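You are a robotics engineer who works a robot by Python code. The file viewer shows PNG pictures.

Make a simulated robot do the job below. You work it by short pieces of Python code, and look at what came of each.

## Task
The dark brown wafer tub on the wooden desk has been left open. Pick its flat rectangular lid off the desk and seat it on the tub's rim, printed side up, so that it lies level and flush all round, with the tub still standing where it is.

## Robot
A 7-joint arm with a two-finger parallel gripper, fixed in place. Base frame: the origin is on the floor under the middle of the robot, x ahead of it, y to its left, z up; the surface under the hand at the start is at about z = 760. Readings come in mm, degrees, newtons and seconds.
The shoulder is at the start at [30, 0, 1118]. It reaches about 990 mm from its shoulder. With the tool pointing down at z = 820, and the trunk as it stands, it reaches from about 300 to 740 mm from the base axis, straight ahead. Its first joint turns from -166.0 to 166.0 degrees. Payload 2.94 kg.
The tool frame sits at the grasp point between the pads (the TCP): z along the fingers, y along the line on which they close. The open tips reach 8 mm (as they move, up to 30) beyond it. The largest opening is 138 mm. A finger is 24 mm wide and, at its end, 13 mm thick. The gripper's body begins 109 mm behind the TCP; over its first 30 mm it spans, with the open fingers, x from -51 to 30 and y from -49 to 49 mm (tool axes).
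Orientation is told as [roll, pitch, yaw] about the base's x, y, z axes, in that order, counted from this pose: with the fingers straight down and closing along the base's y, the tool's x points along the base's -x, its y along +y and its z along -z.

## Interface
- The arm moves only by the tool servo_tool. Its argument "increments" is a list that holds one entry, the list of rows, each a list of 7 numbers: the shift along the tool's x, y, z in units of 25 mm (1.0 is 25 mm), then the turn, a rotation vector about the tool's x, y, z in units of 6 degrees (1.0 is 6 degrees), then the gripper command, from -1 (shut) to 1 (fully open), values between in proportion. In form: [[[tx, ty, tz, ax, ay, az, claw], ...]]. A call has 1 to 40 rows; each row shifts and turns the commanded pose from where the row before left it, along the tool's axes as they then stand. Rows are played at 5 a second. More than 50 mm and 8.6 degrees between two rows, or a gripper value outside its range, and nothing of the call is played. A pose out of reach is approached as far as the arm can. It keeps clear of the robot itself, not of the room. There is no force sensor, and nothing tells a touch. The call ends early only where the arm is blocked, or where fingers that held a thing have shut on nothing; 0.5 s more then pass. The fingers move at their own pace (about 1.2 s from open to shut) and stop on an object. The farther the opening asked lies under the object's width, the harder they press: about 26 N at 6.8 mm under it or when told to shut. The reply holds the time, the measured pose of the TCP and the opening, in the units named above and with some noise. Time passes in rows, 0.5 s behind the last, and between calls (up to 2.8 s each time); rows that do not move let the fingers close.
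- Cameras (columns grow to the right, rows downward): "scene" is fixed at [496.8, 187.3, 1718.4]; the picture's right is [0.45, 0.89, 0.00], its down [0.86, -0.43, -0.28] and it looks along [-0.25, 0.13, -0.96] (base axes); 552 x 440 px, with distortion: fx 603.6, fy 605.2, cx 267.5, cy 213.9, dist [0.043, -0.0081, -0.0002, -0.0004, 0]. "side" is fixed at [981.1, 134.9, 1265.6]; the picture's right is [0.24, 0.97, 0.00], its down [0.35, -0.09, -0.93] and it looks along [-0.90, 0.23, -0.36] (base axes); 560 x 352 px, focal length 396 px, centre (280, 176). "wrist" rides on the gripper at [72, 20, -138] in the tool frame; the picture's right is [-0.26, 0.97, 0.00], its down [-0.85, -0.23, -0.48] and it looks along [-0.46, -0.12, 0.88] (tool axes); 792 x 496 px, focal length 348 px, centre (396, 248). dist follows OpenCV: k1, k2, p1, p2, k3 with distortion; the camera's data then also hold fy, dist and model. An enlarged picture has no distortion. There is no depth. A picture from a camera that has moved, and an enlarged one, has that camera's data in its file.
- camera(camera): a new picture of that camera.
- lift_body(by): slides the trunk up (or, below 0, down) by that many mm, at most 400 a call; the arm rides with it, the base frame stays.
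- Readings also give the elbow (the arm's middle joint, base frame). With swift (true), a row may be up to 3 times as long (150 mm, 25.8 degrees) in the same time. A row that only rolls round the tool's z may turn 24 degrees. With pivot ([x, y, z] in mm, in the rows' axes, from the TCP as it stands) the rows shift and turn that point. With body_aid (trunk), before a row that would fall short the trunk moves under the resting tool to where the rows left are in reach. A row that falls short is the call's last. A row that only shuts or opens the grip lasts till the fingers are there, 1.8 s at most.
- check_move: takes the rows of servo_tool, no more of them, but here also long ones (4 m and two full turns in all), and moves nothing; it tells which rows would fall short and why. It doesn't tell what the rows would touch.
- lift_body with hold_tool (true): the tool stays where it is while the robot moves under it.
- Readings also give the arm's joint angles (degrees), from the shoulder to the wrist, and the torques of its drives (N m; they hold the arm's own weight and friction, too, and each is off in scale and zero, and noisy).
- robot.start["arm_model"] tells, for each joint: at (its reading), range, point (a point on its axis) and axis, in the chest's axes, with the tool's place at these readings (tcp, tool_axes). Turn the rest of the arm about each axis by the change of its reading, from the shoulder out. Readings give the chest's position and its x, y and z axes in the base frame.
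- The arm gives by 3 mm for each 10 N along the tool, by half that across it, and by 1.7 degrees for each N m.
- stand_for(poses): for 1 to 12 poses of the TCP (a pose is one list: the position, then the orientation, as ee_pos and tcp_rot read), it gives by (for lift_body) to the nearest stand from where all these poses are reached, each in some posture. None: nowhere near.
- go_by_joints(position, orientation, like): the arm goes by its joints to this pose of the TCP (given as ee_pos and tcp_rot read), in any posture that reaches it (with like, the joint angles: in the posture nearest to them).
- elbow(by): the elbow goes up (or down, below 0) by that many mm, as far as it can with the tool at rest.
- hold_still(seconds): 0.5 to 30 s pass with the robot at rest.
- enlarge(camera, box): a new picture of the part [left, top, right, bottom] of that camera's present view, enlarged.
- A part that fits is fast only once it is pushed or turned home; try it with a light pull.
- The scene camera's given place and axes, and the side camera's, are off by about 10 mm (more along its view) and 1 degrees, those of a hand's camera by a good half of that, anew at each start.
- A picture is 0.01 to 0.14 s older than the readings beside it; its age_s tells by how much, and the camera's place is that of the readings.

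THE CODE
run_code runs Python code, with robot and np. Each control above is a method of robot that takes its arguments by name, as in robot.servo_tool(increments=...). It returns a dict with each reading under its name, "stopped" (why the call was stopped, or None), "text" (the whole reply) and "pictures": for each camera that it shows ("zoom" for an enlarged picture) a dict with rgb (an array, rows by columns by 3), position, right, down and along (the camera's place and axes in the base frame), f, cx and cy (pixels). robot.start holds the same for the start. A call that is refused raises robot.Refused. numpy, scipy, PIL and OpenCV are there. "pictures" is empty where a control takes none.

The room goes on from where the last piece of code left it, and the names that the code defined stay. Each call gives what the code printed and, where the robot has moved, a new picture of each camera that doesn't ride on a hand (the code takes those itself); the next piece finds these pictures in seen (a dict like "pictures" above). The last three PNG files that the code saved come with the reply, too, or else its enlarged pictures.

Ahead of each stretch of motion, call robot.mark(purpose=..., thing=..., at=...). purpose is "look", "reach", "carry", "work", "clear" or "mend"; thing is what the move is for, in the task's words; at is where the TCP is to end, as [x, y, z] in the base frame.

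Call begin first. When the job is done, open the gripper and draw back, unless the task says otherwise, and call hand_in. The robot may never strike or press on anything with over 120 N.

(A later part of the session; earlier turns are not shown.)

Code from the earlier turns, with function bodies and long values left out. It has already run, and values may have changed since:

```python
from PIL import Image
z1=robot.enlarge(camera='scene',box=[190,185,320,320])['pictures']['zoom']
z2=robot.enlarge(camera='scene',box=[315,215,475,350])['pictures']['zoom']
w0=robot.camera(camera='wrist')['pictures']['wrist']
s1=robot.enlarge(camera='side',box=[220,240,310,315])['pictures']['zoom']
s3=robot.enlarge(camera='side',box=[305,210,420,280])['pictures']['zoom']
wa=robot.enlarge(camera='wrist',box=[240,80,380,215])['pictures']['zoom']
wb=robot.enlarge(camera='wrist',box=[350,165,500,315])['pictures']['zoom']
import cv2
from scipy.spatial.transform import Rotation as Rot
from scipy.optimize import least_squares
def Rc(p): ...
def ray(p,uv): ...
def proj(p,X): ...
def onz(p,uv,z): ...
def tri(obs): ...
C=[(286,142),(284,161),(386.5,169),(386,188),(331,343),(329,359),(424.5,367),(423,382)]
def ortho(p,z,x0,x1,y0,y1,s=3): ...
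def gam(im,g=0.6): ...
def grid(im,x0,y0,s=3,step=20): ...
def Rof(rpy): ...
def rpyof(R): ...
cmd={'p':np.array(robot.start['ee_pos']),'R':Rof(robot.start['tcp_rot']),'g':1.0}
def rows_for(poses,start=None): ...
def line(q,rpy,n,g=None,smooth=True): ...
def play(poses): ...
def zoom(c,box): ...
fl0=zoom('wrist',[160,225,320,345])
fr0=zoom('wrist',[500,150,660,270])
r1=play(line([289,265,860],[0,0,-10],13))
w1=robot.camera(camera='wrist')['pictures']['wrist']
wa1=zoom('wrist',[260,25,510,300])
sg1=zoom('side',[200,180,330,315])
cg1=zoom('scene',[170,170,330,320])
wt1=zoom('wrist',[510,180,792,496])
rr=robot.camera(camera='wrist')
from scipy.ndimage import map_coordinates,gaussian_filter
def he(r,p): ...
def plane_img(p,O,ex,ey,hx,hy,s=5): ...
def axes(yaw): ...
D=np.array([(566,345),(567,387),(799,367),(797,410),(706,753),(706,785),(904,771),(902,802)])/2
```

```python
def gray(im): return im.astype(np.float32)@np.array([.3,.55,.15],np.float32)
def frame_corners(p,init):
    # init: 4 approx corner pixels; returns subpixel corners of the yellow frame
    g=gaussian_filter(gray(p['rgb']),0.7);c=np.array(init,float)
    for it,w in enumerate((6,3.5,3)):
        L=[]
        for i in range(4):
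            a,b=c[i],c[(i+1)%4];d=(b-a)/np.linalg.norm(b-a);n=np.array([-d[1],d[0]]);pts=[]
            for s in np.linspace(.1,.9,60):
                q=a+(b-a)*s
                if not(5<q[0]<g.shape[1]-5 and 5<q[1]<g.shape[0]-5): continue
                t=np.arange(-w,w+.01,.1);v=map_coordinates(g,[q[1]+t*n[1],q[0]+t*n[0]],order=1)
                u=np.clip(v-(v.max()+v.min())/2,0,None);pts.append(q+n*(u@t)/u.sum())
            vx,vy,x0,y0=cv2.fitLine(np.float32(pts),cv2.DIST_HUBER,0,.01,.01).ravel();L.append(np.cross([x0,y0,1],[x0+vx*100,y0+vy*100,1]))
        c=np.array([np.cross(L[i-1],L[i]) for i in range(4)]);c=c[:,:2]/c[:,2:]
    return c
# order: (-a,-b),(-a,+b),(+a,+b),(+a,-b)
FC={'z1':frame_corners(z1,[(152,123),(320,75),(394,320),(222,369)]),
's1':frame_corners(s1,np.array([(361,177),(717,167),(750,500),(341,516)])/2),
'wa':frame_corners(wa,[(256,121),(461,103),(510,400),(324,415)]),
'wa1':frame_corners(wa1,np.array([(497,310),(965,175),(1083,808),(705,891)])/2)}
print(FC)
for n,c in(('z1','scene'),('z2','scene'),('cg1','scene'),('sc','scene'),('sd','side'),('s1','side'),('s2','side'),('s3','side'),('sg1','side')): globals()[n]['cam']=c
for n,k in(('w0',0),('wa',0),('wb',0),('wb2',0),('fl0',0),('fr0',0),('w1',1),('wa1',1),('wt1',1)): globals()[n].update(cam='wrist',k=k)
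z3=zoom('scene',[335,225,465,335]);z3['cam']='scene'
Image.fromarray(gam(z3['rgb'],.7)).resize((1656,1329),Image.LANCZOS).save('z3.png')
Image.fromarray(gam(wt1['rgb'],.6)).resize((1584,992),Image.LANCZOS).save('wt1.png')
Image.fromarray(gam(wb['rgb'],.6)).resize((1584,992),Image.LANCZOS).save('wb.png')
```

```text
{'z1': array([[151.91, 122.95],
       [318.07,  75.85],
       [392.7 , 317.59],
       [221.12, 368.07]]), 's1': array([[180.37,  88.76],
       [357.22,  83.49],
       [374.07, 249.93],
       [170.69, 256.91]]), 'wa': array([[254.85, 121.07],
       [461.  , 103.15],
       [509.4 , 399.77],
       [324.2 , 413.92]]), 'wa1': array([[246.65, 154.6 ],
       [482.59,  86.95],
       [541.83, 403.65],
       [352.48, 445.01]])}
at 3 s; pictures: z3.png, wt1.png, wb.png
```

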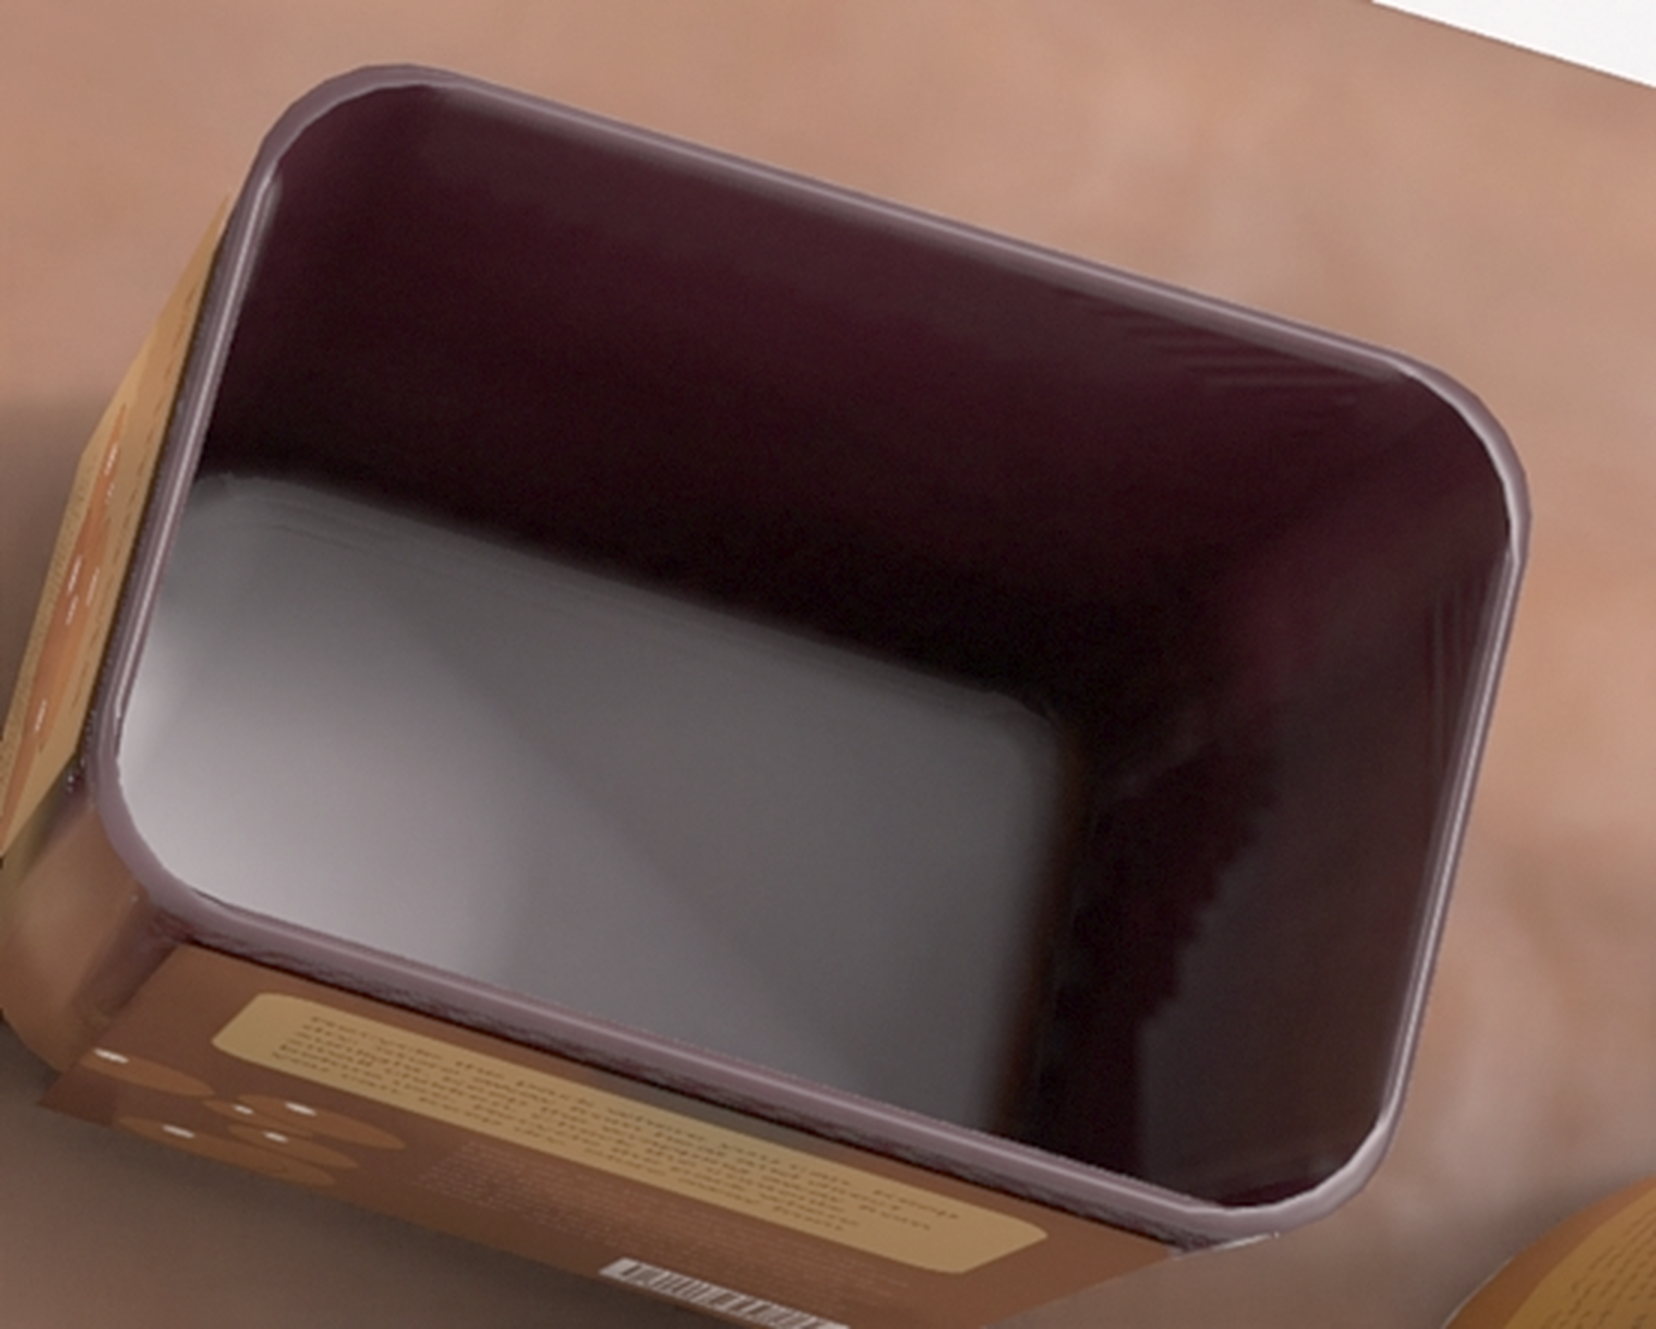

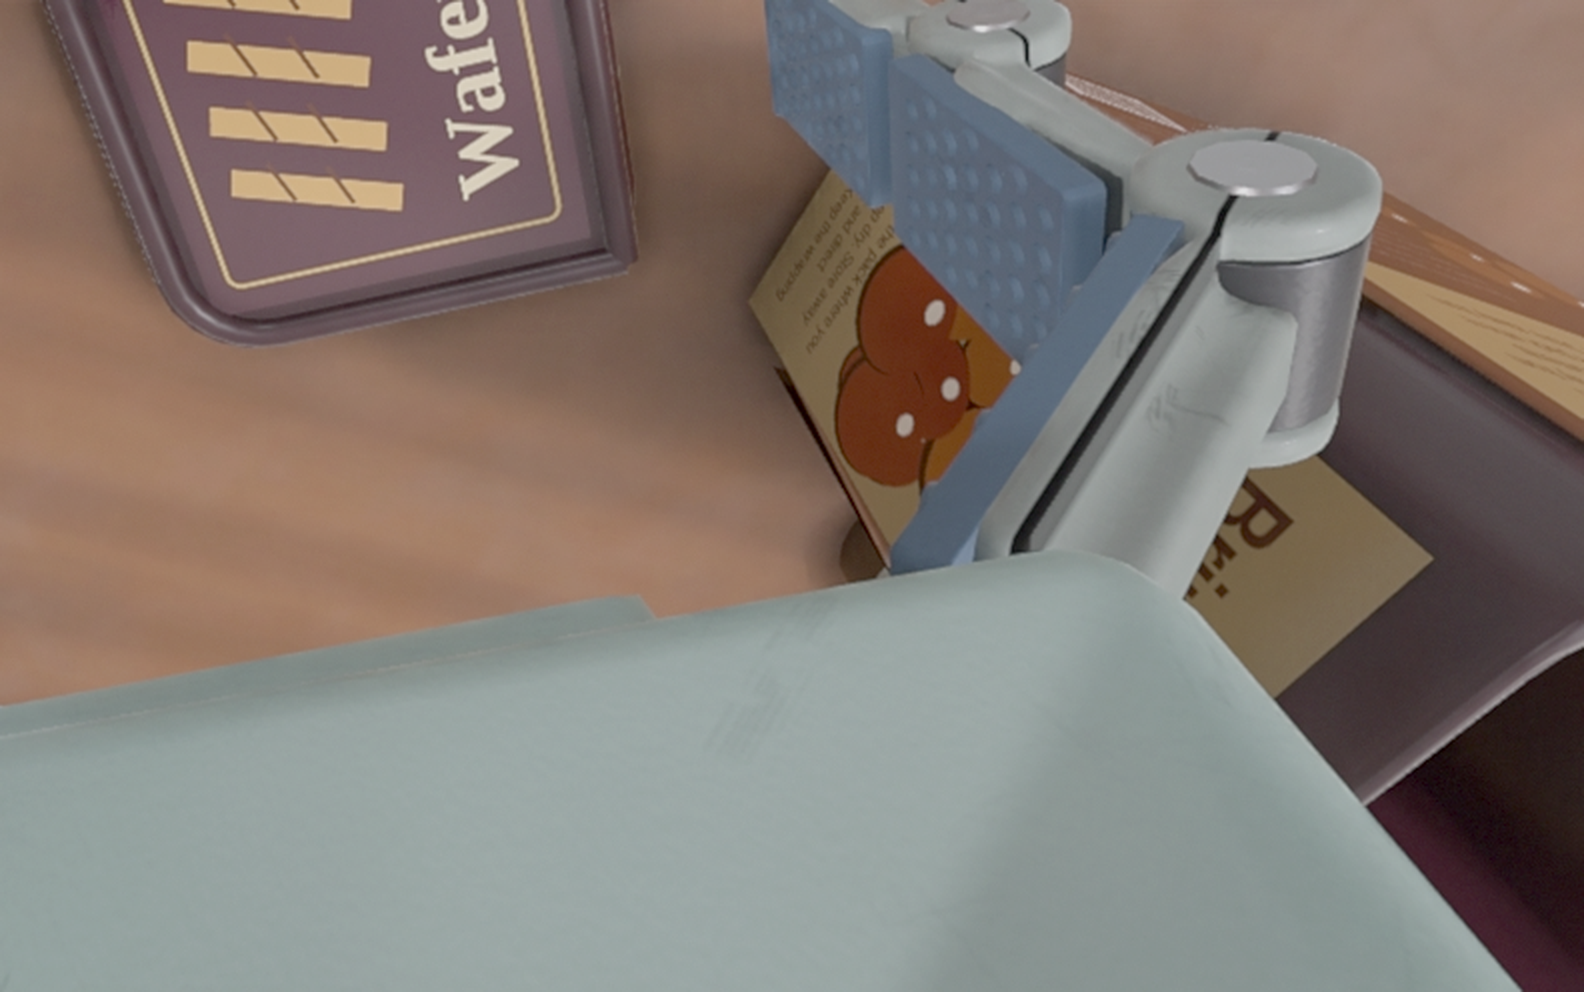

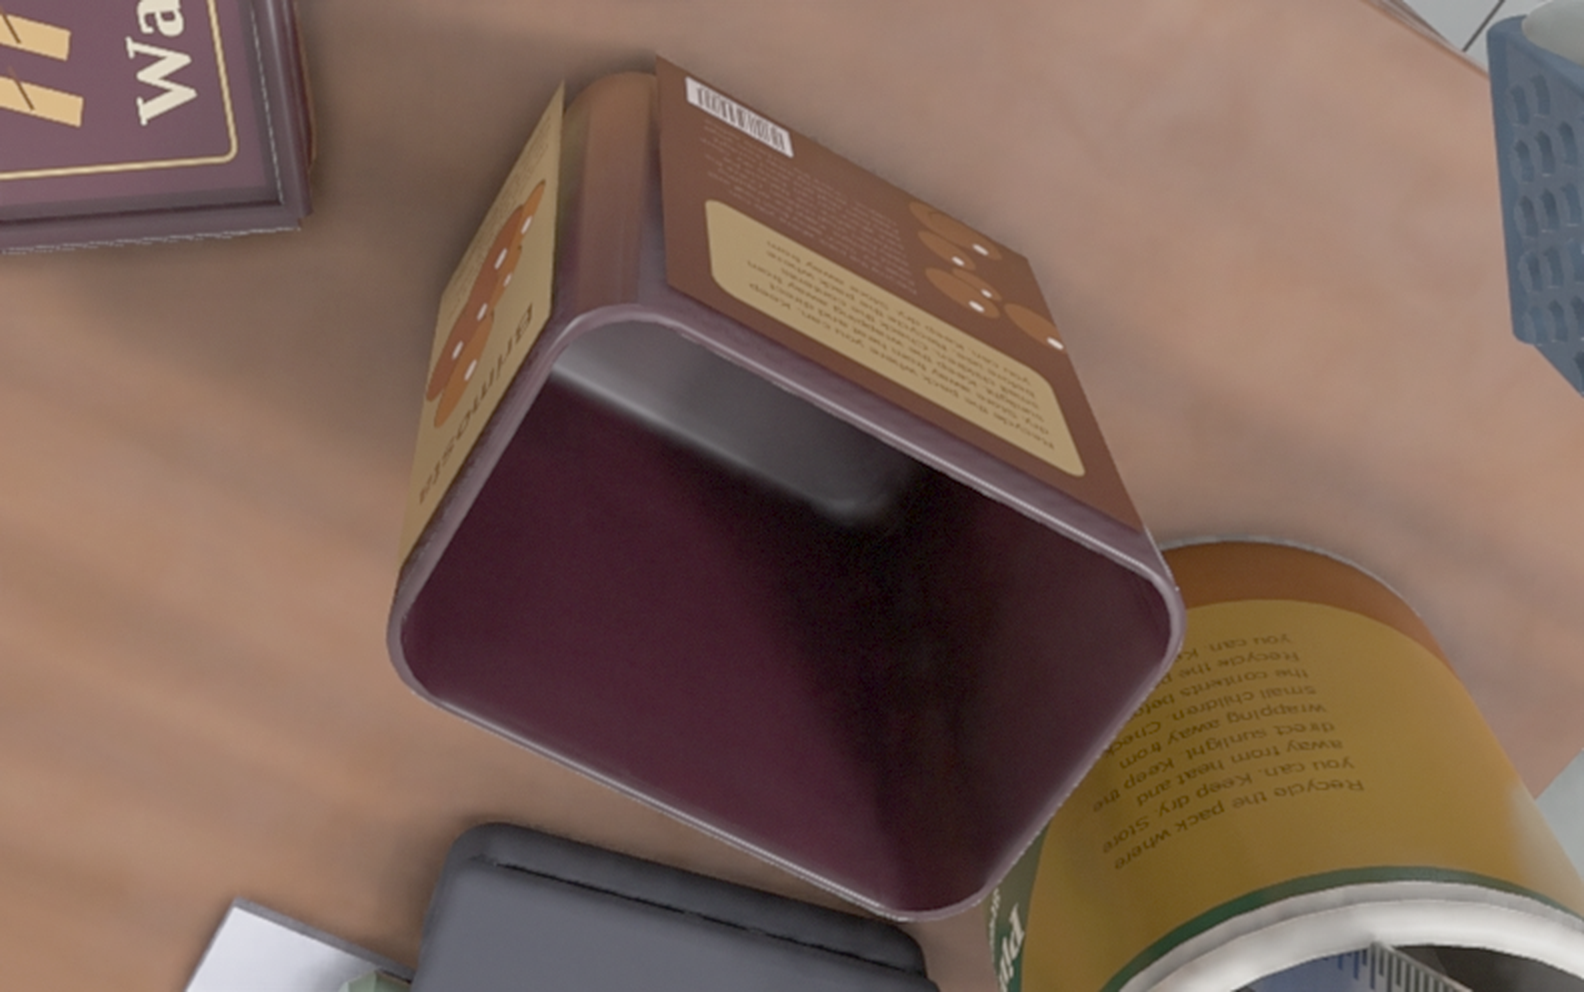

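```python
def edge(p,a,b,sc=1,w=3,n=40):
    a=np.array(a)/sc-.5;b=np.array(b)/sc-.5
    im=[gaussian_filter(gam(p['rgb'],.6)[...,c].astype(np.float32),.7) for c in range(3)]
    d=(b-a)/np.linalg.norm(b-a);nn=np.array([-d[1],d[0]]);pts=[];t=np.arange(-w,w+.01,.1)
    for s in np.linspace(0,1,n):
        q=a+(b-a)*s
        G=sum(np.gradient(sum(map_coordinates(g,[q[1]+t*nn[1]+k*d[1],q[0]+t*nn[0]+k*d[0]],order=3,mode='nearest',prefilter=False) for k in(-1,0,1)))**2 for g in im)
        pts.append(q+nn*t[G.argmax()])
    vx,vy,x0,y0=cv2.fitLine(np.float32(pts),cv2.DIST_WELSCH,0.7,.01,.01).ravel();o=np.array([x0,y0]);v=np.array([vx,vy])
    e=[o+v*((q-o)@v) for q in(a,b)]
    print('edge shift',[round(float((x-y)@nn),1) for x,y in zip(e,(a,b))],'mad',np.median(abs((np.array(pts)-o)@[-vy,vx])).round(2))
    return [x+.5 for x in e]
HEt,HER=he(robot.start,w0); HEt=(HEt+he(r1,w1)[0])/2
HER=Rot.from_matrix([HER,he(r1,w1)[1]]).mean().as_matrix()
POSE={0:(np.array(robot.start['ee_pos']),Rof(robot.start['tcp_rot'])),1:((np.array(r1['ee_pos'])+[289,265,860])/2,Rof([0,0,-10]))}
def toolpose_from_cam(p):
    R=Rc(p)@HER.T;return p['position']-R@HEt,R
for p in (w0,w1): a,b=toolpose_from_cam(p);print(a,rpyof(b))
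print({k:v for k,v in rr.items() if k!='pictures'})
# rim: (pic, side index(+x,-x,+y,-y in tub frame), sign(+1 outer), pixels)
RIM=[(z3,'+y',1,edge(z3,(480,78),(1370,345),3)),(z3,'+x',1,edge(z3,(1520,590),(1395,1120),3)),(z3,'-y',-1,edge(z3,(260,912),(1150,1185),3,2)),(z3,'-x',-1,edge(z3,(235,335),(126,730),3,2)),
(s3,'+y',1,edge(s3,(370,107),(920,248),2)),(s3,'-x',1,edge(s3,(110,255),(240,122),2)),(s3,'-y',-1,edge(s3,(170,337),(760,507),2,2)),(s3,'+x',-1,edge(s3,(900,478),(990,325),2,2)),
(wb,'-y',1,edge(wb,(440,709),(860,906),2,1.5)),(wb,'+x',1,edge(wb,(1160,680),(1000,880),2,1.5)),(wb,'+y',-1,edge(wb,(700,340),(1120,563),2,2)),(wb,'-x',-1,edge(wb,(545,375),(415,595),2,2)),
(wt1,'-x',-1,edge(wt1,(1375,801),(1530,683),2,3))]
DESK=[(sg1,0,edge(sg1,(40,700),(530,316),2)),(sg1,1,edge(sg1,(545,314),(810,400),2,2)),(cg1,0,edge(cg1,(35,880),(170,500),2)),(cg1,1,edge(cg1,(765,42),(1100,140),2)),
(z1,0,edge(z1,(3,350),(131,3))),(z2,1,edge(z2,(340,2),(550,66))),(w0,0,edge(w0,(198,265),(280,28))),(wa,0,edge(wa,(48,490),(215,5))),(w1,0,edge(w1,(238,236),(272,3))),(w1,1,edge(w1,(592,3),(790,100)))]
```

```text
[ 274.28  409.05 1170.98] [-0.    0.13 -0.01]
[289.3  265.33 860.02] [-0.1  -0.13 -9.89]
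{'stopped': None, 'text': 'taken', 'taken': ''}
edge shift [0.6, -0.4] mad 0.05
edge shift [-0.6, 3.3] mad 0.55
edge shift [0.7, -0.5] mad 0.23
edge shift [0.5, 1.7] mad 0.13
edge shift [0.2, -0.2] mad 0.03
edge shift [-1.3, 0.3] mad 0.07
edge shift [0.2, 1.6] mad 0.05
edge shift [-0.4, -1.6] mad 0.06
edge shift [-0.6, 0.4] mad 0.28
edge shift [-0.4, -1.2] mad 0.09
edge shift [0.4, 1.2] mad 0.99
edge shift [-1.7, -1.3] mad 0.05
edge shift [-0.7, -1.4] mad 0.03
edge shift [-0.3, -0.3] mad 0.1
edge shift [0.5, 0.2] mad 0.05
edge shift [-1.4, 0.8] mad 0.2
edge shift [-1.0, 0.8] mad 0.04
edge shift [0.6, 0.9] mad 0.08
edge shift [0.4, 0.4] mad 0.02
edge shift [-0.8, -0.7] mad 0.15
edge shift [-1.6, 0.1] mad 0.05
edge shift [-1.2, 0.3] mad 0.16
edge shift [-0.1, -1.5] mad 0.04
at 3 s; pictures: none, as the robot has not moved
```

```python
V={'scene':np.zeros(6),'side':np.zeros(6),'wrist':np.zeros(6),'pose0':np.zeros(6),'pose1':np.zeros(6),
 'lid':np.array([289,265,770,-10.]),'ab':np.array([62,42.]),'tub':np.array([435,402,920,45.]),'AB':np.array([75,54,1.5]),
 'desk':np.array([140,280,760,-45.]),'pinU':np.array([13,83,-63.]),'pinL':np.array([13,83,-25.]),'tip':np.array([11,69,8.]),
 'q0':np.array([410,320,765.]),'q1':np.array([350,380,900.]),'q2':np.array([350,380,765.])}
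def tool(v,k):
    p,R=POSE[k];e=v['pose%d'%k];return p+e[:3],Rot.from_rotvec(np.radians(e[3:])).as_matrix()@R
def cam(v,p):
    e=v[p['cam']]
    if p['cam']=='wrist':
        t,R=tool(v,p['k']);o=t+R@HEt;R=R@HER
    else: o=np.array(p['position']);R=Rc(p)
    o=o+R@e[:3];R=R@Rot.from_rotvec(np.radians(e[3:])).as_matrix()
    q=dict(p);q.update(position=o,right=R[:,0],down=R[:,1],along=R[:,2]);return q
TP=[(sg1,1,'pinU',(-1,-1),(319/2,168/2)),(sg1,1,'pinL',(-1,-1),(327/2,264/2)),(sg1,1,'pinU',(-1,1),(778/2,156/2)),(sg1,1,'pinL',(-1,1),(773/2,252/2)),
(cg1,1,'pinU',(-1,-1),(215/2,478/2)),(cg1,1,'pinL',(-1,-1),(237/2,516/2)),(cg1,1,'pinU',(-1,1),(939/2,263/2)),(cg1,1,'pinL',(-1,1),(921/2,311/2)),
(fr0,0,'pinL',(1,1),(488,139)),(fl0,0,'pinL',(1,-1),(191,241)),(wt1,1,'pinU',(1,1),(1253/2,166/2)),
(fl0,0,'tip',(1,-1),(450,59)),(fl0,0,'tip',(-1,-1),(533,217)),(fr0,0,'tip',(1,1),(190,77)),(fr0,0,'tip',(-1,1),(206,275))]
FP=[(wt1,'q0',(749/2,302/2)),(wb,'q0',(441/2,295/2)),(cg1,'q0',(1008/2,779/2)),(s1,'q0',(994/2,690/2)),(wt1,'q1',(1433/2,558/2)),(wb,'q1',(551/2,315/2)),(z3,'q1',(232/3,190/3)),(wb,'q2',(564/2,80/2)),(z3,'q2',(78/3,458/3))]
SG=np.array([(-1,-1),(-1,1),(1,1),(1,-1)])
def lined(c,uv,P,d,n):
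    o,r=ray(c,uv);m=np.cross(r,d);m/=np.linalg.norm(m)
    if m@n<0:m=-m
    return (o-P)@m
EXTRA=[]
def resid(v):
    out={};cc={}
    def C_(p):
        if id(p) not in cc: cc[id(p)]=cam(v,p)
        return cc[id(p)]
    out['prior']=np.r_[v['scene']/[7,7,14,.7,.7,.7],v['side']/[7,7,14,.7,.7,.7],v['wrist']/[4,4,6,.4,.4,.4]]
    out['pose']=np.concatenate([v['pose%d'%k]/[.5,.5,.5,.1,.1,.1] for k in POSE])
    out['dims']=np.array([(v['tip'][1]-69)/.7,(v['tip'][2]-8)/.7,(v['tip'][0]-11.5)/1,(v['AB'][2]-1.5)/.5])
    ex,ey=axes(v['lid'][3]);X=v['lid'][:3]+SG[:,:1]*v['ab'][0]*ex+SG[:,1:]*v['ab'][1]*ey
    out['lid']=np.concatenate([(proj(C_(globals()[n]),X)-FC[n]-.5).ravel()/.4 for n in FC])
    ex,ey=axes(v['tub'][3]);o=[]
    for p,s,sg,E in RIM:
        n=(ex if s[1]=='x' else ey)*(1 if s[0]=='+' else -1);d=ey if s[1]=='x' else ex
        P=v['tub'][:3]+n*v['AB'][0 if s[1]=='x' else 1]
        o+=[(lined(C_(p),e,P,d,n)-sg*v['AB'][2])/.35 for e in E]
    out['rim']=np.array(o);ex,ey=axes(v['desk'][3])
    out['desk']=np.array([lined(C_(p),e,v['desk'][:3],(ex,ey)[i],(ey,ex)[i])/.6 for p,i,E in DESK for e in E])
    o=[]
    for p,k,n,s,uv in TP:
        t,R=tool(v,k);o+=list((proj(C_(p),t+R@(v[n]*[s[0],s[1],1]))[0]-uv)/(3 if p['cam']=='wrist' else .8))
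    out['tool']=np.array(o)
    out['free']=np.concatenate([(proj(C_(p),v[n])[0]-uv)/1. for p,n,uv in FP])
    for f in EXTRA: f(v,C_,out)
    return out
def solve(show=True):
    ks=list(V);ix=np.cumsum([0]+[len(V[k]) for k in ks])
    un=lambda x:{k:x[ix[i]:ix[i+1]] for i,k in enumerate(ks)}
    s=least_squares(lambda x:np.concatenate(list(resid(un(x)).values())),np.concatenate([V[k] for k in ks]),loss='soft_l1',f_scale=1.5,x_scale='jac',max_nfev=40)
    V.update(un(s.x));sd_=un(np.sqrt(np.diag(np.linalg.inv(s.jac.T@s.jac))))
    for k in ks: print(k,V[k],'+-',sd_[k])
    if show:
        for k,r in resid(V).items(): print(k,r.round(1))
solve()
```

```text
scene [-4.27 -6.17 17.33 -0.22  0.14  0.46] +- [1.93 2.13 2.11 0.14 0.13 0.11]
side [-2.84 -4.07  4.95 -0.26 -0.45 -0.16] +- [1.86 1.46 2.13 0.08 0.13 0.09]
wrist [ 4.85  5.05 -8.87 -0.08 -0.35 -0.19] +- [0.44 0.55 0.93 0.13 0.12 0.08]
pose0 [ 0.08 -0.04  0.03  0.03 -0.02 -0.01] +- [0.46 0.45 0.49 0.09 0.09 0.08]
pose1 [-0.03  0.06 -0.04 -0.14  0.05  0.03] +- [0.45 0.45 0.49 0.1  0.09 0.08]
lid [292.52 262.58 774.63 -10.61] +- [0.59 0.54 1.14 0.12]
ab [61.9  41.94] +- [0.15 0.11]
tub [440.17 403.16 924.56  45.48] +- [0.66 0.56 1.11 0.18]
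AB [69.67 47.68  1.48] +- [0.2  0.19 0.24]
desk [119.74 289.32 756.12 -44.98] +- [0.85 0.76 1.33 0.13]
pinU [ 12.82  84.49 -67.32] +- [0.43 0.34 1.08]
pinL [ 12.82  83.64 -26.82] +- [0.3  0.32 1.03]
tip [12.08 69.05  8.15] +- [0.2  0.32 0.7 ]
q0 [413.48 328.86 762.44] +- [0.78 0.65 1.24]
q1 [366.7  374.97 912.57] +- [0.6  0.51 1.06]
q2 [366.54 374.48 762.06] +- [0.75 0.65 1.77]
prior [-0.6 -0.9  1.2 -0.3  0.2  0.7 -0.4 -0.6  0.4 -0.4 -0.6 -0.2  1.2  1.3 -1.5 -0.2 -0.9 -0.5]
pose [ 0.2 -0.1  0.1  0.3 -0.2 -0.1 -0.1  0.1 -0.1 -1.4  0.5  0.3]
dims [ 0.1  0.2  0.6 -0. ]
lid [ 0.1  0.2 -0.2  0.2 -0.2 -0.5  0.3 -0.5 -0.1 -0.1  0.1  0.1 -0.   0.1 -0.2 -0.1 -0.1 -0.3  0.4 -0.2  0.5  0.5 -0.1  0.4  0.1 -0.  -0.5  0.1 -0.1
  0.2 -0.2 -0.1]
rim [-0.3  0.5  0.9 -3.4  0.9 -1.   0.1  0.5 -0.8 -0.1 -0.1  0.4  0.4 -0.3  0.3 -0.3 -0.6  0.6  0.1  0.7  1.2 -0.9  0.  -0.7 -0.3 -0.1]
desk [-0.1  0.   0.1 -0.  -0.3 -0.3 -0.1 -0.1 -0.4  0.3 -0.1 -0.   0.5  0.2 -0.   0.3  0.3 -0.4 -0.   0.4]
tool [ 0.2  0.2  0.3  1.   0.1  0.1 -0.   0.4 -0.7  0.1  0.4 -0.6 -1.6  0.2 -0.9  0.3  1.2  0.  -0.1 -0.   0.6 -0.2 -0.1 -0.2  0.2  0.3 -0.3  0.4  0.3
 -0.3]
free [ 0.5 -0.6  1.2 -0.  -1.   1.6 -0.3 -0.5 -0.3 -0.  -0.6  0.5  1.  -0.8 -0.2 -0.1  0.2  0. ]
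at 3 s; pictures: none, as the robot has not moved
```

```python
ex,ey=axes(V['lid'][3]);O=V['lid'][:3]
def sil(p,uv,axis):
    c=cam(V,p);o,d=ray(c,uv);res=[]
    for z in (756,760,765,770,775,778):
        X=o+d*(z-o[2])/d[2];res.append((X-O)@(ex if axis=='x' else ey))
    return np.array(res)
print('z        756 760 765 770 775 778')
for nm,p,a,b,s,ax in [('wa1 -x',wa1,(520,155),(880,50),2,'x'),('wa1 +y',wa1,(1088,220),(1162,740),2,'y'),('wa1 -y',wa1,(415,390),(600,845),2,'y'),('wa1 +x',wa1,(790,950),(1120,882),2,'x'),
 ('s1 +x bottom',s1,(380,627),(730,614),2,'x'),('s1 -y',s1,(281,215),(252,500),2,'y'),('s1 +y',s1,(800,200),(836,480),2,'y'),('s1 -x',s1,(400,126),(680,119),2,'x'),
 ('cg1 +x bottom',cg1,(540,830),(800,756),2,'x'),('z1 -y',z1,(120,160),(178,370),1,'y'),('z1 +y',z1,(362,85),(425,300),1,'y')]:
    E=edge(p,a,b,s);print(nm,sil(p,E[0],ax),sil(p,E[1],ax))
for uv in [(550,541),(550,571),(550,596),(550,620)]: print(uv,sil(s1,np.array(uv)/2,'x'))
s4=zoom('side',[228,278,300,312]);s4['cam']='side'
Image.fromarray(gam(s4['rgb'],.5)).resize((1680,1056),Image.LANCZOS).save('s4.png')
w4=zoom('wrist',[400,28,500,100]);w4.update(cam='wrist',k=1)
Image.fromarray(gam(w4['rgb'],.5)).save('w4.png')
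w5=zoom('wrist',[440,200,520,280]);w5.update(cam='wrist',k=1)
Image.fromarray(gam(w5['rgb'],.5)).save('w5.png')
```

```text
z        756 760 765 770 775 778
edge shift [1.7, 2.3] mad 0.35
wa1 -x [-83.52 -83.38 -83.21 -83.03 -82.86 -82.75] [-82.77 -82.64 -82.48 -82.32 -82.16 -82.07]
edge shift [3.2, 0.9] mad 0.05
wa1 +y [62.21 61.61 60.87 60.12 59.38 58.93] [62.26 61.66 60.91 60.17 59.42 58.97]
edge shift [-2.9, -2.8] mad 0.18
wa1 -y [-66.52 -65.07 -63.26 -61.45 -59.65 -58.56] [-66.05 -64.61 -62.81 -61.02 -59.22 -58.14]
edge shift [-1.0, -1.9] mad 0.11
wa1 +x [93.58 90.91 87.57 84.23 80.89 78.89] [93.39 90.72 87.39 84.05 80.72 78.72]
edge shift [0.2, 0.4] mad 0.13
s1 +x bottom [ 74.31  79.16  85.21  91.27  97.33 100.96] [ 74.28  79.13  85.18  91.24  97.3  100.93]
edge shift [-1.8, -3.2] mad 0.08
s1 -y [-61.59 -61.12 -60.53 -59.94 -59.35 -59.  ] [-61.66 -61.18 -60.59 -60.   -59.41 -59.05]
edge shift [3.0, 2.9] mad 0.05
s1 +y [61.83 61.34 60.72 60.11 59.49 59.12] [61.57 61.08 60.47 59.85 59.24 58.87]
edge shift [1.6, 1.3] mad 0.05
s1 -x [-112.17 -105.87  -97.99  -90.11  -82.23  -77.5 ] [-111.93 -105.63  -97.75  -89.87  -81.99  -77.27]
edge shift [-1.2, -2.6] mad 0.03
cg1 +x bottom [82.52 83.03 83.66 84.3  84.94 85.32] [82.57 83.08 83.71 84.35 84.98 85.37]
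edge shift [-0.2, -0.3] mad 0.05
z1 -y [-62.09 -61.99 -61.86 -61.73 -61.6  -61.52] [-62.13 -62.03 -61.9  -61.77 -61.64 -61.56]
edge shift [0.7, -3.5] mad 0.09
z1 +y [62.64 62.21 61.69 61.16 60.63 60.31] [62.5  62.08 61.55 61.03 60.5  60.18]
(550, 541) [48.97 54.01 60.32 66.62 72.93 76.71]
(550, 571) [58.61 63.58 69.79 76.   82.21 85.94]
(550, 596) [66.48 71.39 77.52 83.66 89.79 93.47]
(550, 620) [ 73.9   78.75  84.81  90.87  96.93 100.57]
at 3 s; pictures: s4.png, w4.png, w5.png
```

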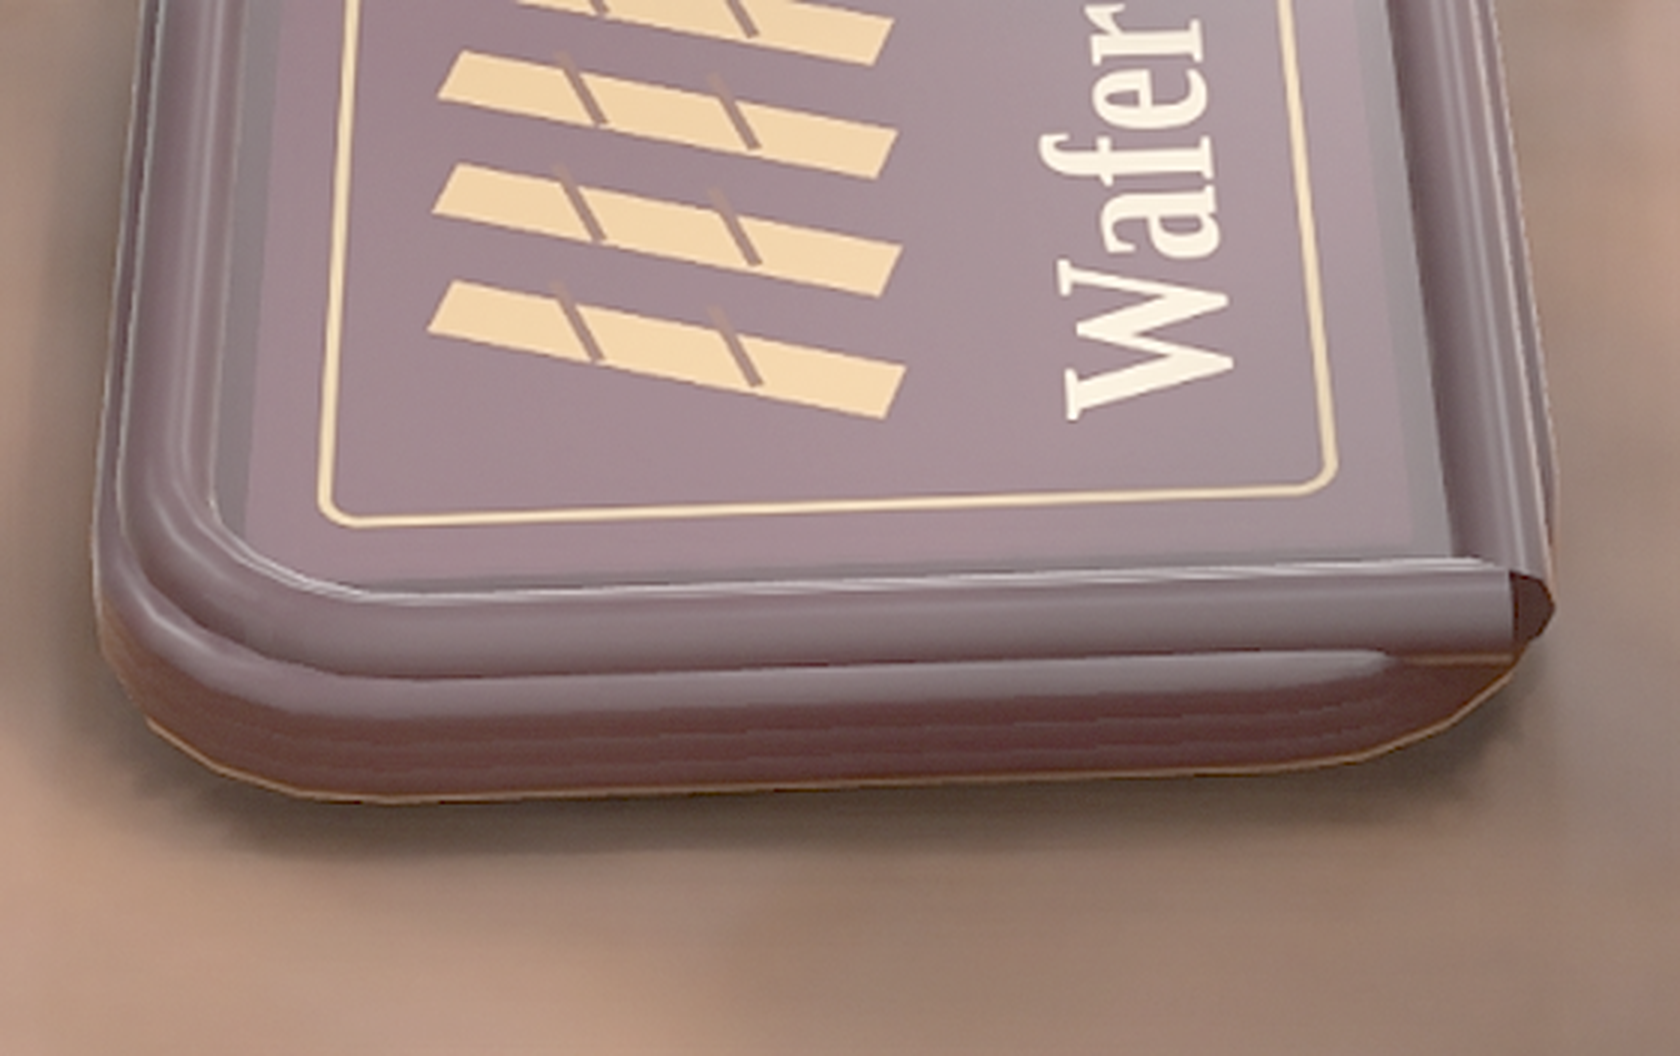

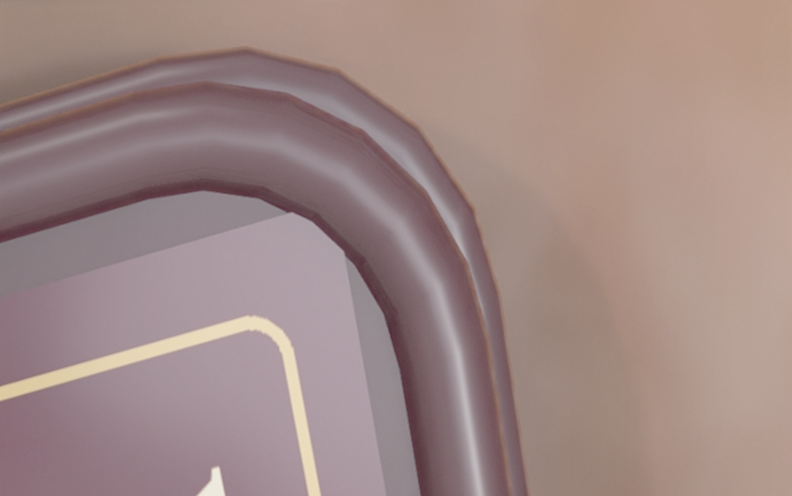

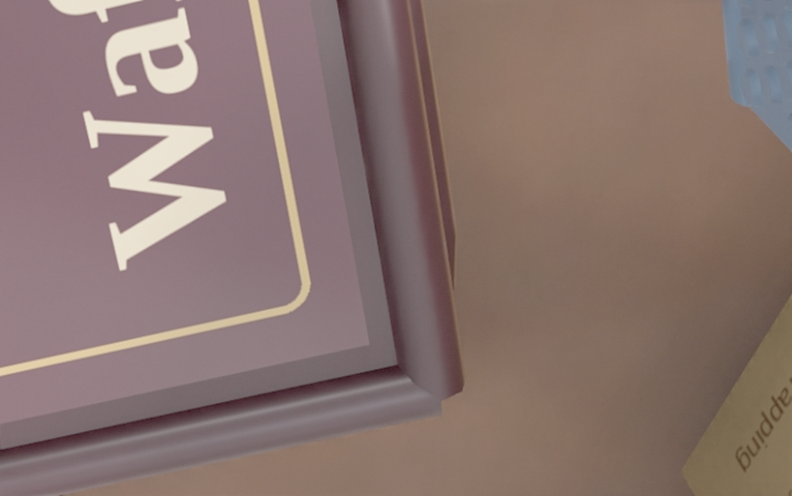

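```python
robot.mark(purpose='reach',thing='lid',at=[292.5,262.6,777])
r2=play(line([292.5,262.6,777],[0,0,-10.6],7))
w2=robot.camera(camera='wrist')['pictures']['wrist'];w2.update(cam='wrist',k=2)
sg2=zoom('side',[205,215,325,315]);sg2['cam']='side'
cg2=zoom('scene',[170,170,330,320]);cg2['cam']='scene'
r3=play([(cmd['p'],cmd['R'],0.5)])
w3=robot.camera(camera='wrist')['pictures']['wrist'];w3.update(cam='wrist',k=3)
sg3=zoom('side',[205,215,325,315]);sg3['cam']='side'
Image.fromarray(np.vstack([gam(w2['rgb']),gam(w3['rgb'])])).save('w23.png')
Image.fromarray(np.vstack([gam(sg2['rgb'],.8),gam(sg3['rgb'],.8)])).resize((1120,1408),Image.LANCZOS).save('sg23.png')
Image.fromarray(gam(cg2['rgb'],.8)).resize((1104,886),Image.LANCZOS).save('cg2.png')
```

```text
clock: 4.7
ee_pos: [291.9, 262.4, 776.1]
tcp_rot: [-0.2, 0.0, -10.4]
gripper_width: 137.9
joint angles: [-38.3, 38.7, 7.5, 126.8, -17.9, 15.6, 71.8]
joint torques: [0.07, -16.49, -1.49, -1.86, 0.17, 0.02, 0.16]
elbow: [224.9, 158.8, 1377.0]
joints allow a turn about the tool's z of: [180.0, -290.0]
trunk travel left (down, up): [-339.0, 115.0]
chest position: [-0.3, 1.3, 1118.4]
chest axes: [[1.0, 0.0, -0.0001], [0.0, 1.0, -0.0001], [0.0001, 0.0001, 1.0]]
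stopped None cmd [292.5 262.6 777. ] [  0.    0.  -10.6]
clock: 5.9
ee_pos: [292.7, 261.8, 779.0]
tcp_rot: [-0.1, 0.0, -10.4]
gripper_width: 122.1
joint angles: [-38.1, 38.6, 7.5, 126.9, -17.9, 15.6, 71.7]
joint torques: [0.78, -15.73, -0.92, -2.08, 0.24, 0.04, 0.2]
elbow: [225.7, 161.9, 1376.0]
joints allow a turn about the tool's z of: [180.0, -290.0]
trunk travel left (down, up): [-339.0, 115.0]
chest position: [-0.4, 1.2, 1118.4]
chest axes: [[1.0, 0.0, 0.0], [0.0, 1.0, 0.0], [0.0, 0.0, 1.0]]
stopped None cmd [292.5 262.6 777. ] [  0.    0.  -10.6]
at 6 s; pictures: scene, side, w23.png, sg23.png, cg2.png
```

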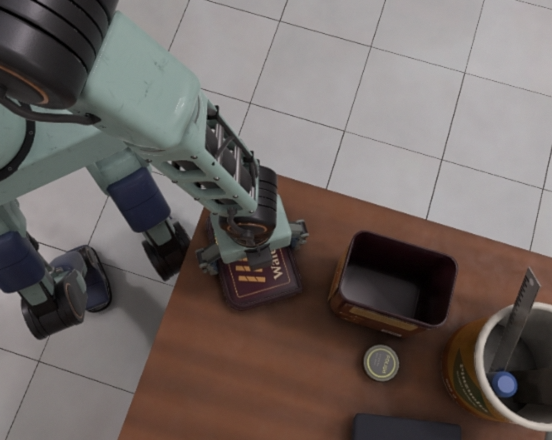

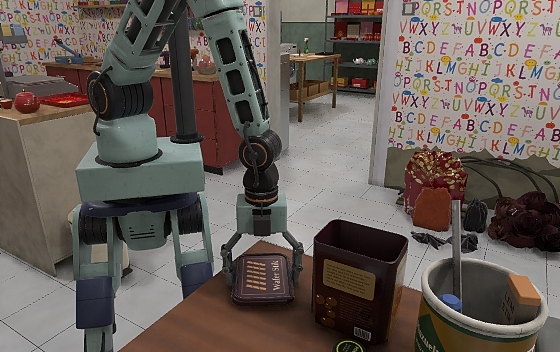

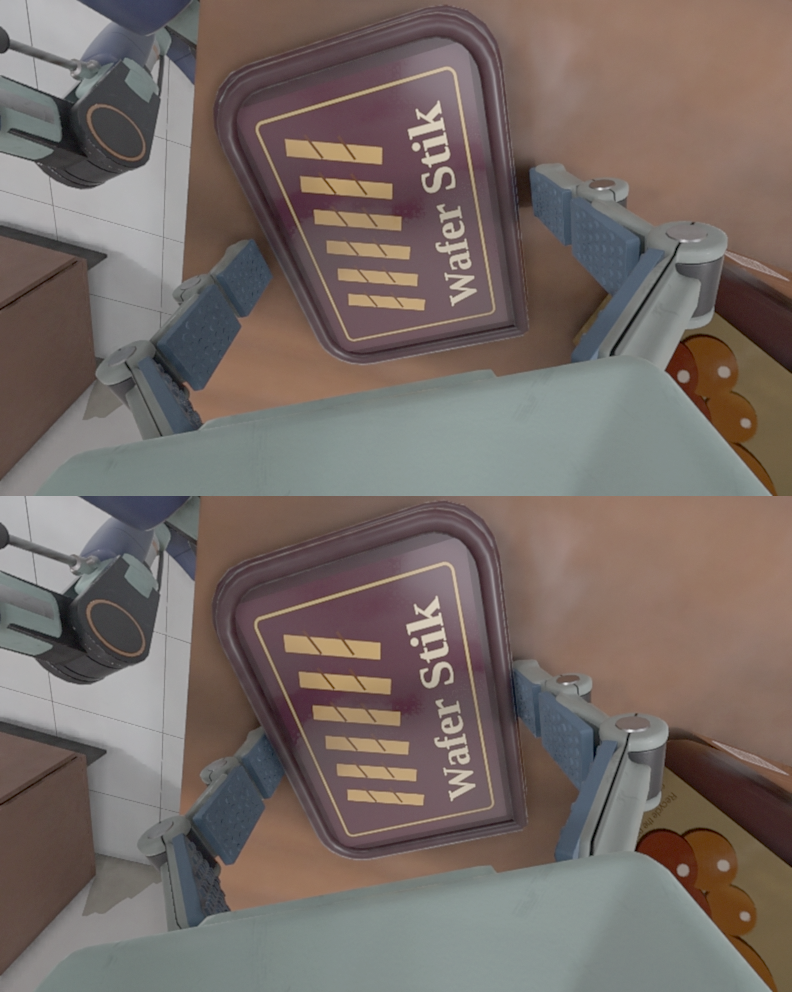

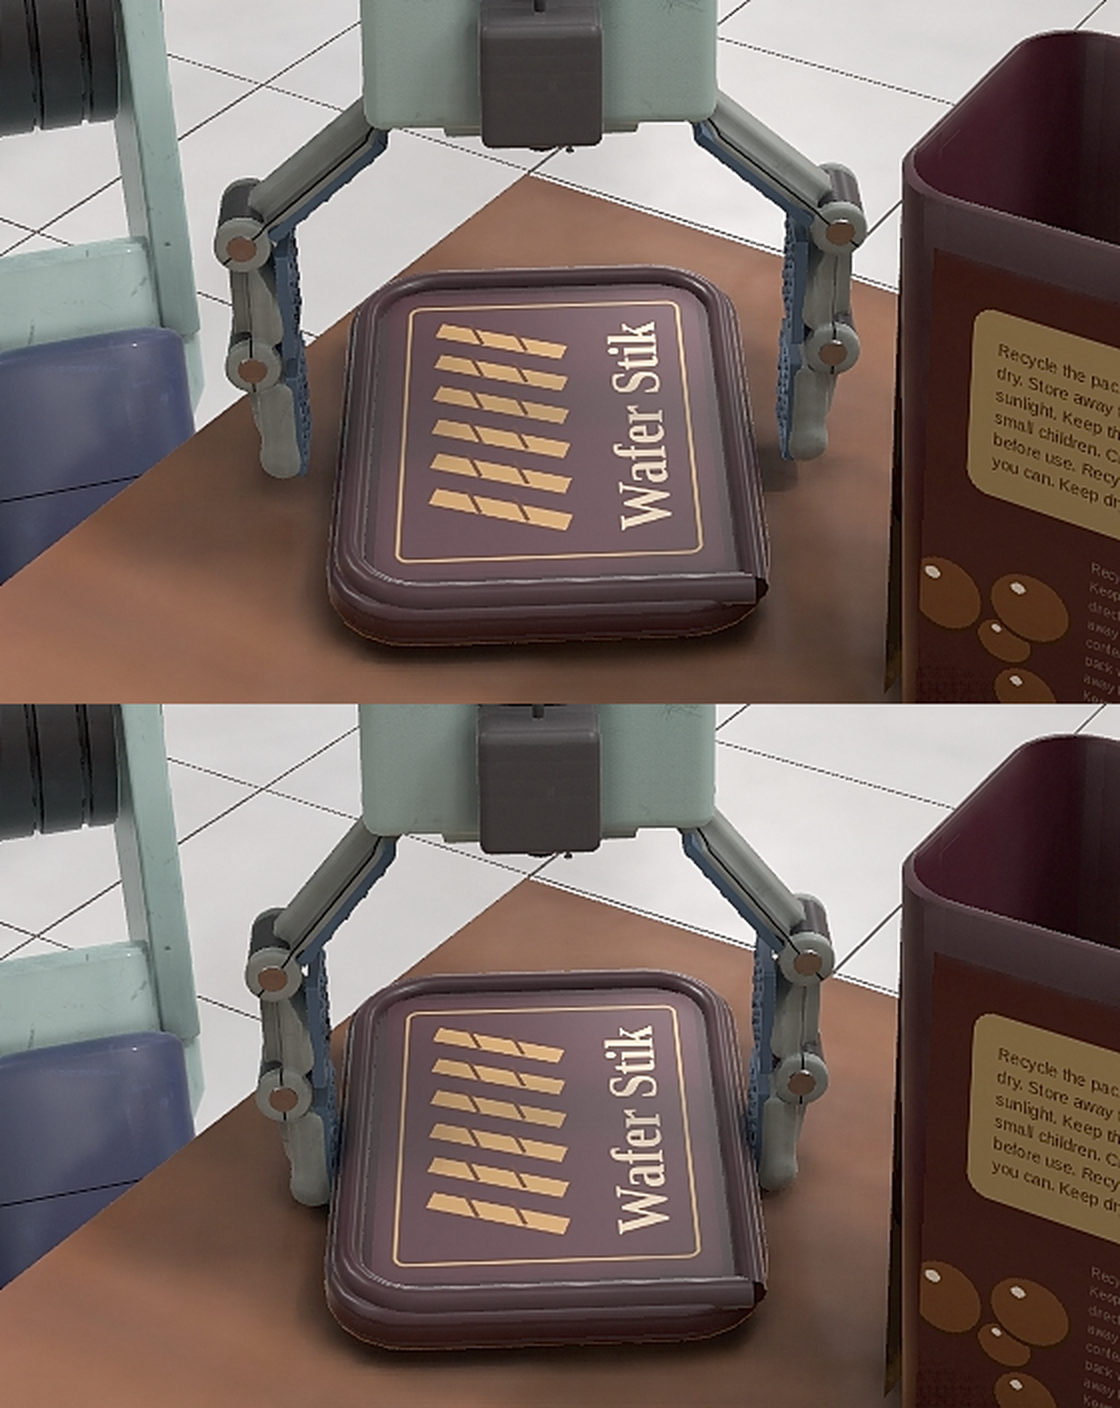

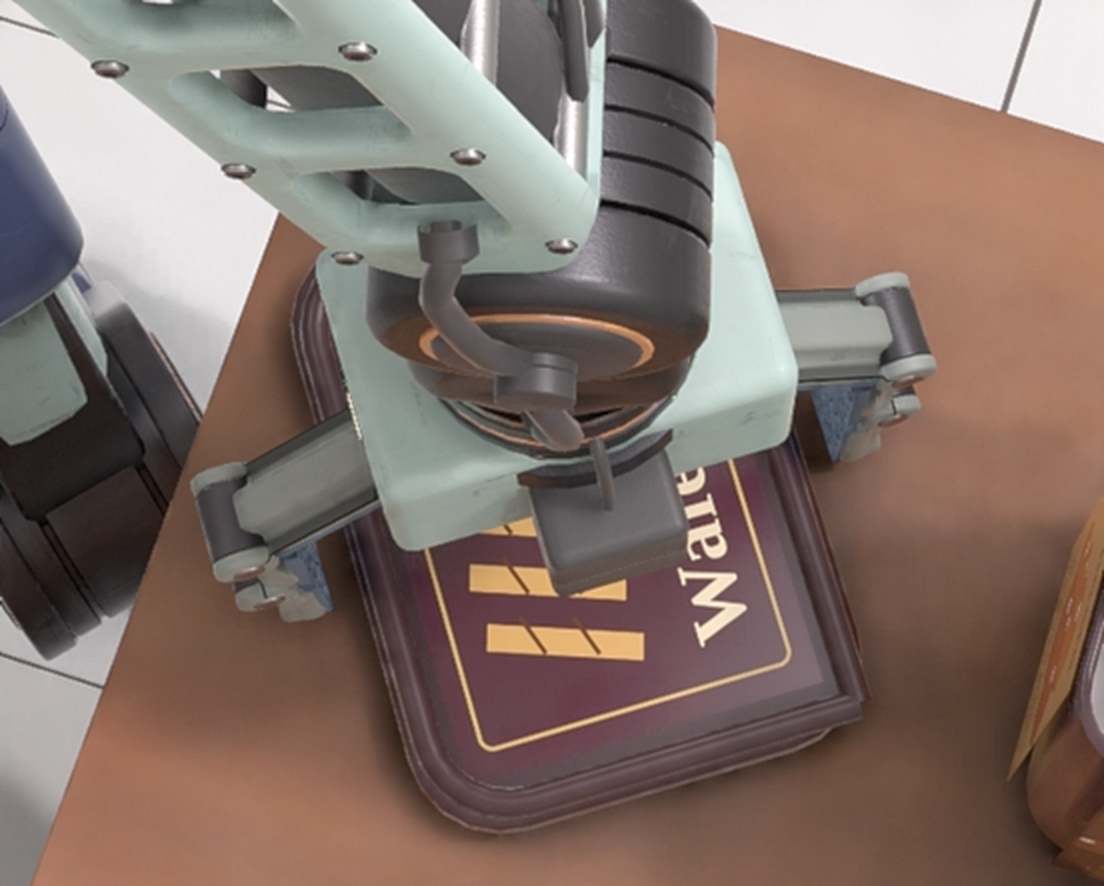

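```python
from scipy.interpolate import BSpline
T=V['tub'].copy();p0=cmd['p'].copy();p1=np.array([T[0],T[1],965.])
def mix(s,z): q=p0+(p1-p0)*s;q[2]=z;return q
cp=np.array([mix(0,777),mix(0,880),mix(0,965),mix(.2,1005),mix(.9,1005),mix(1,965)])
sp=BSpline([0,0,0,0,1/3,2/3,1,1,1,1],cp,3);u=np.linspace(0,1,500);Q=sp(u);L=np.r_[0,np.cumsum(np.linalg.norm(np.diff(Q,axis=0),axis=1))]
N=22;P=[]
tx,ty=axes(T[3])
for i in range(1,N+1):
    s=i/N;s=s*s*(3-2*s);q=sp(np.interp(s*L[-1],L,u));w=np.clip((s-.1)/.8,0,1);w=w*w*(3-2*w);yaw=-10.6+(T[3]+10.6)*w
    P.append((q,Rof([0,0,yaw]),0.5))
    a,b=axes(yaw);pts=np.array([q+a*x+b*y for x in np.linspace(-84,84,15) for y in np.linspace(-62,62,11)])-T[:3]
    dxy=np.hypot(np.clip(abs(pts@tx)-72,0,None),np.clip(abs(pts@ty)-50,0,None)).min()
    cl=np.hypot(dxy,max(0,q[2]-23-926));assert cl>14,(i,q,cl)
print(robot.check_move(increments=[rows_for(P)])['text'])
robot.mark(purpose='carry',thing='lid',at=[float(x) for x in p1])
r4=play(P)
w4=robot.camera(camera='wrist')['pictures']['wrist'];w4.update(cam='wrist',k=4)
sg4=zoom('side',[295,170,425,275]);sg4['cam']='side'
cg4=zoom('scene',[320,205,490,355]);cg4['cam']='scene'
Image.fromarray(gam(w4['rgb'])).save('w4.png')
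Image.fromarray(gam(sg4['rgb'],.7)).resize((1680,1056),Image.LANCZOS).save('sg4.png')
Image.fromarray(gam(cg4['rgb'],.8)).resize((1104,886),Image.LANCZOS).save('cg4.png')
```

```text
every row is in reach
clock: 10.7
ee_pos: [440.6, 402.5, 963.9]
tcp_rot: [0.3, -0.1, 45.3]
gripper_width: 122.1
joint angles: [-27.2, 41.6, 26.9, 80.3, -19.4, 62.7, 11.9]
joint torques: [0.8, -20.38, 0.56, -6.3, 0.24, -0.01, 0.19]
elbow: [257.5, 134.5, 1367.0]
joints allow a turn about the tool's z of: [200.0, -210.0]
trunk travel left (down, up): [-339.0, 115.0]
chest position: [-0.4, 1.2, 1118.5]
chest axes: [[1.0, 0.0, 0.0], [0.0, 1.0, 0.0], [0.0, 0.0, 1.0]]
stopped None cmd [440.17 403.16 965.  ] [ 0.    0.   45.48]
at 11 s; pictures: scene, side, w4.png, sg4.png, cg4.png
```

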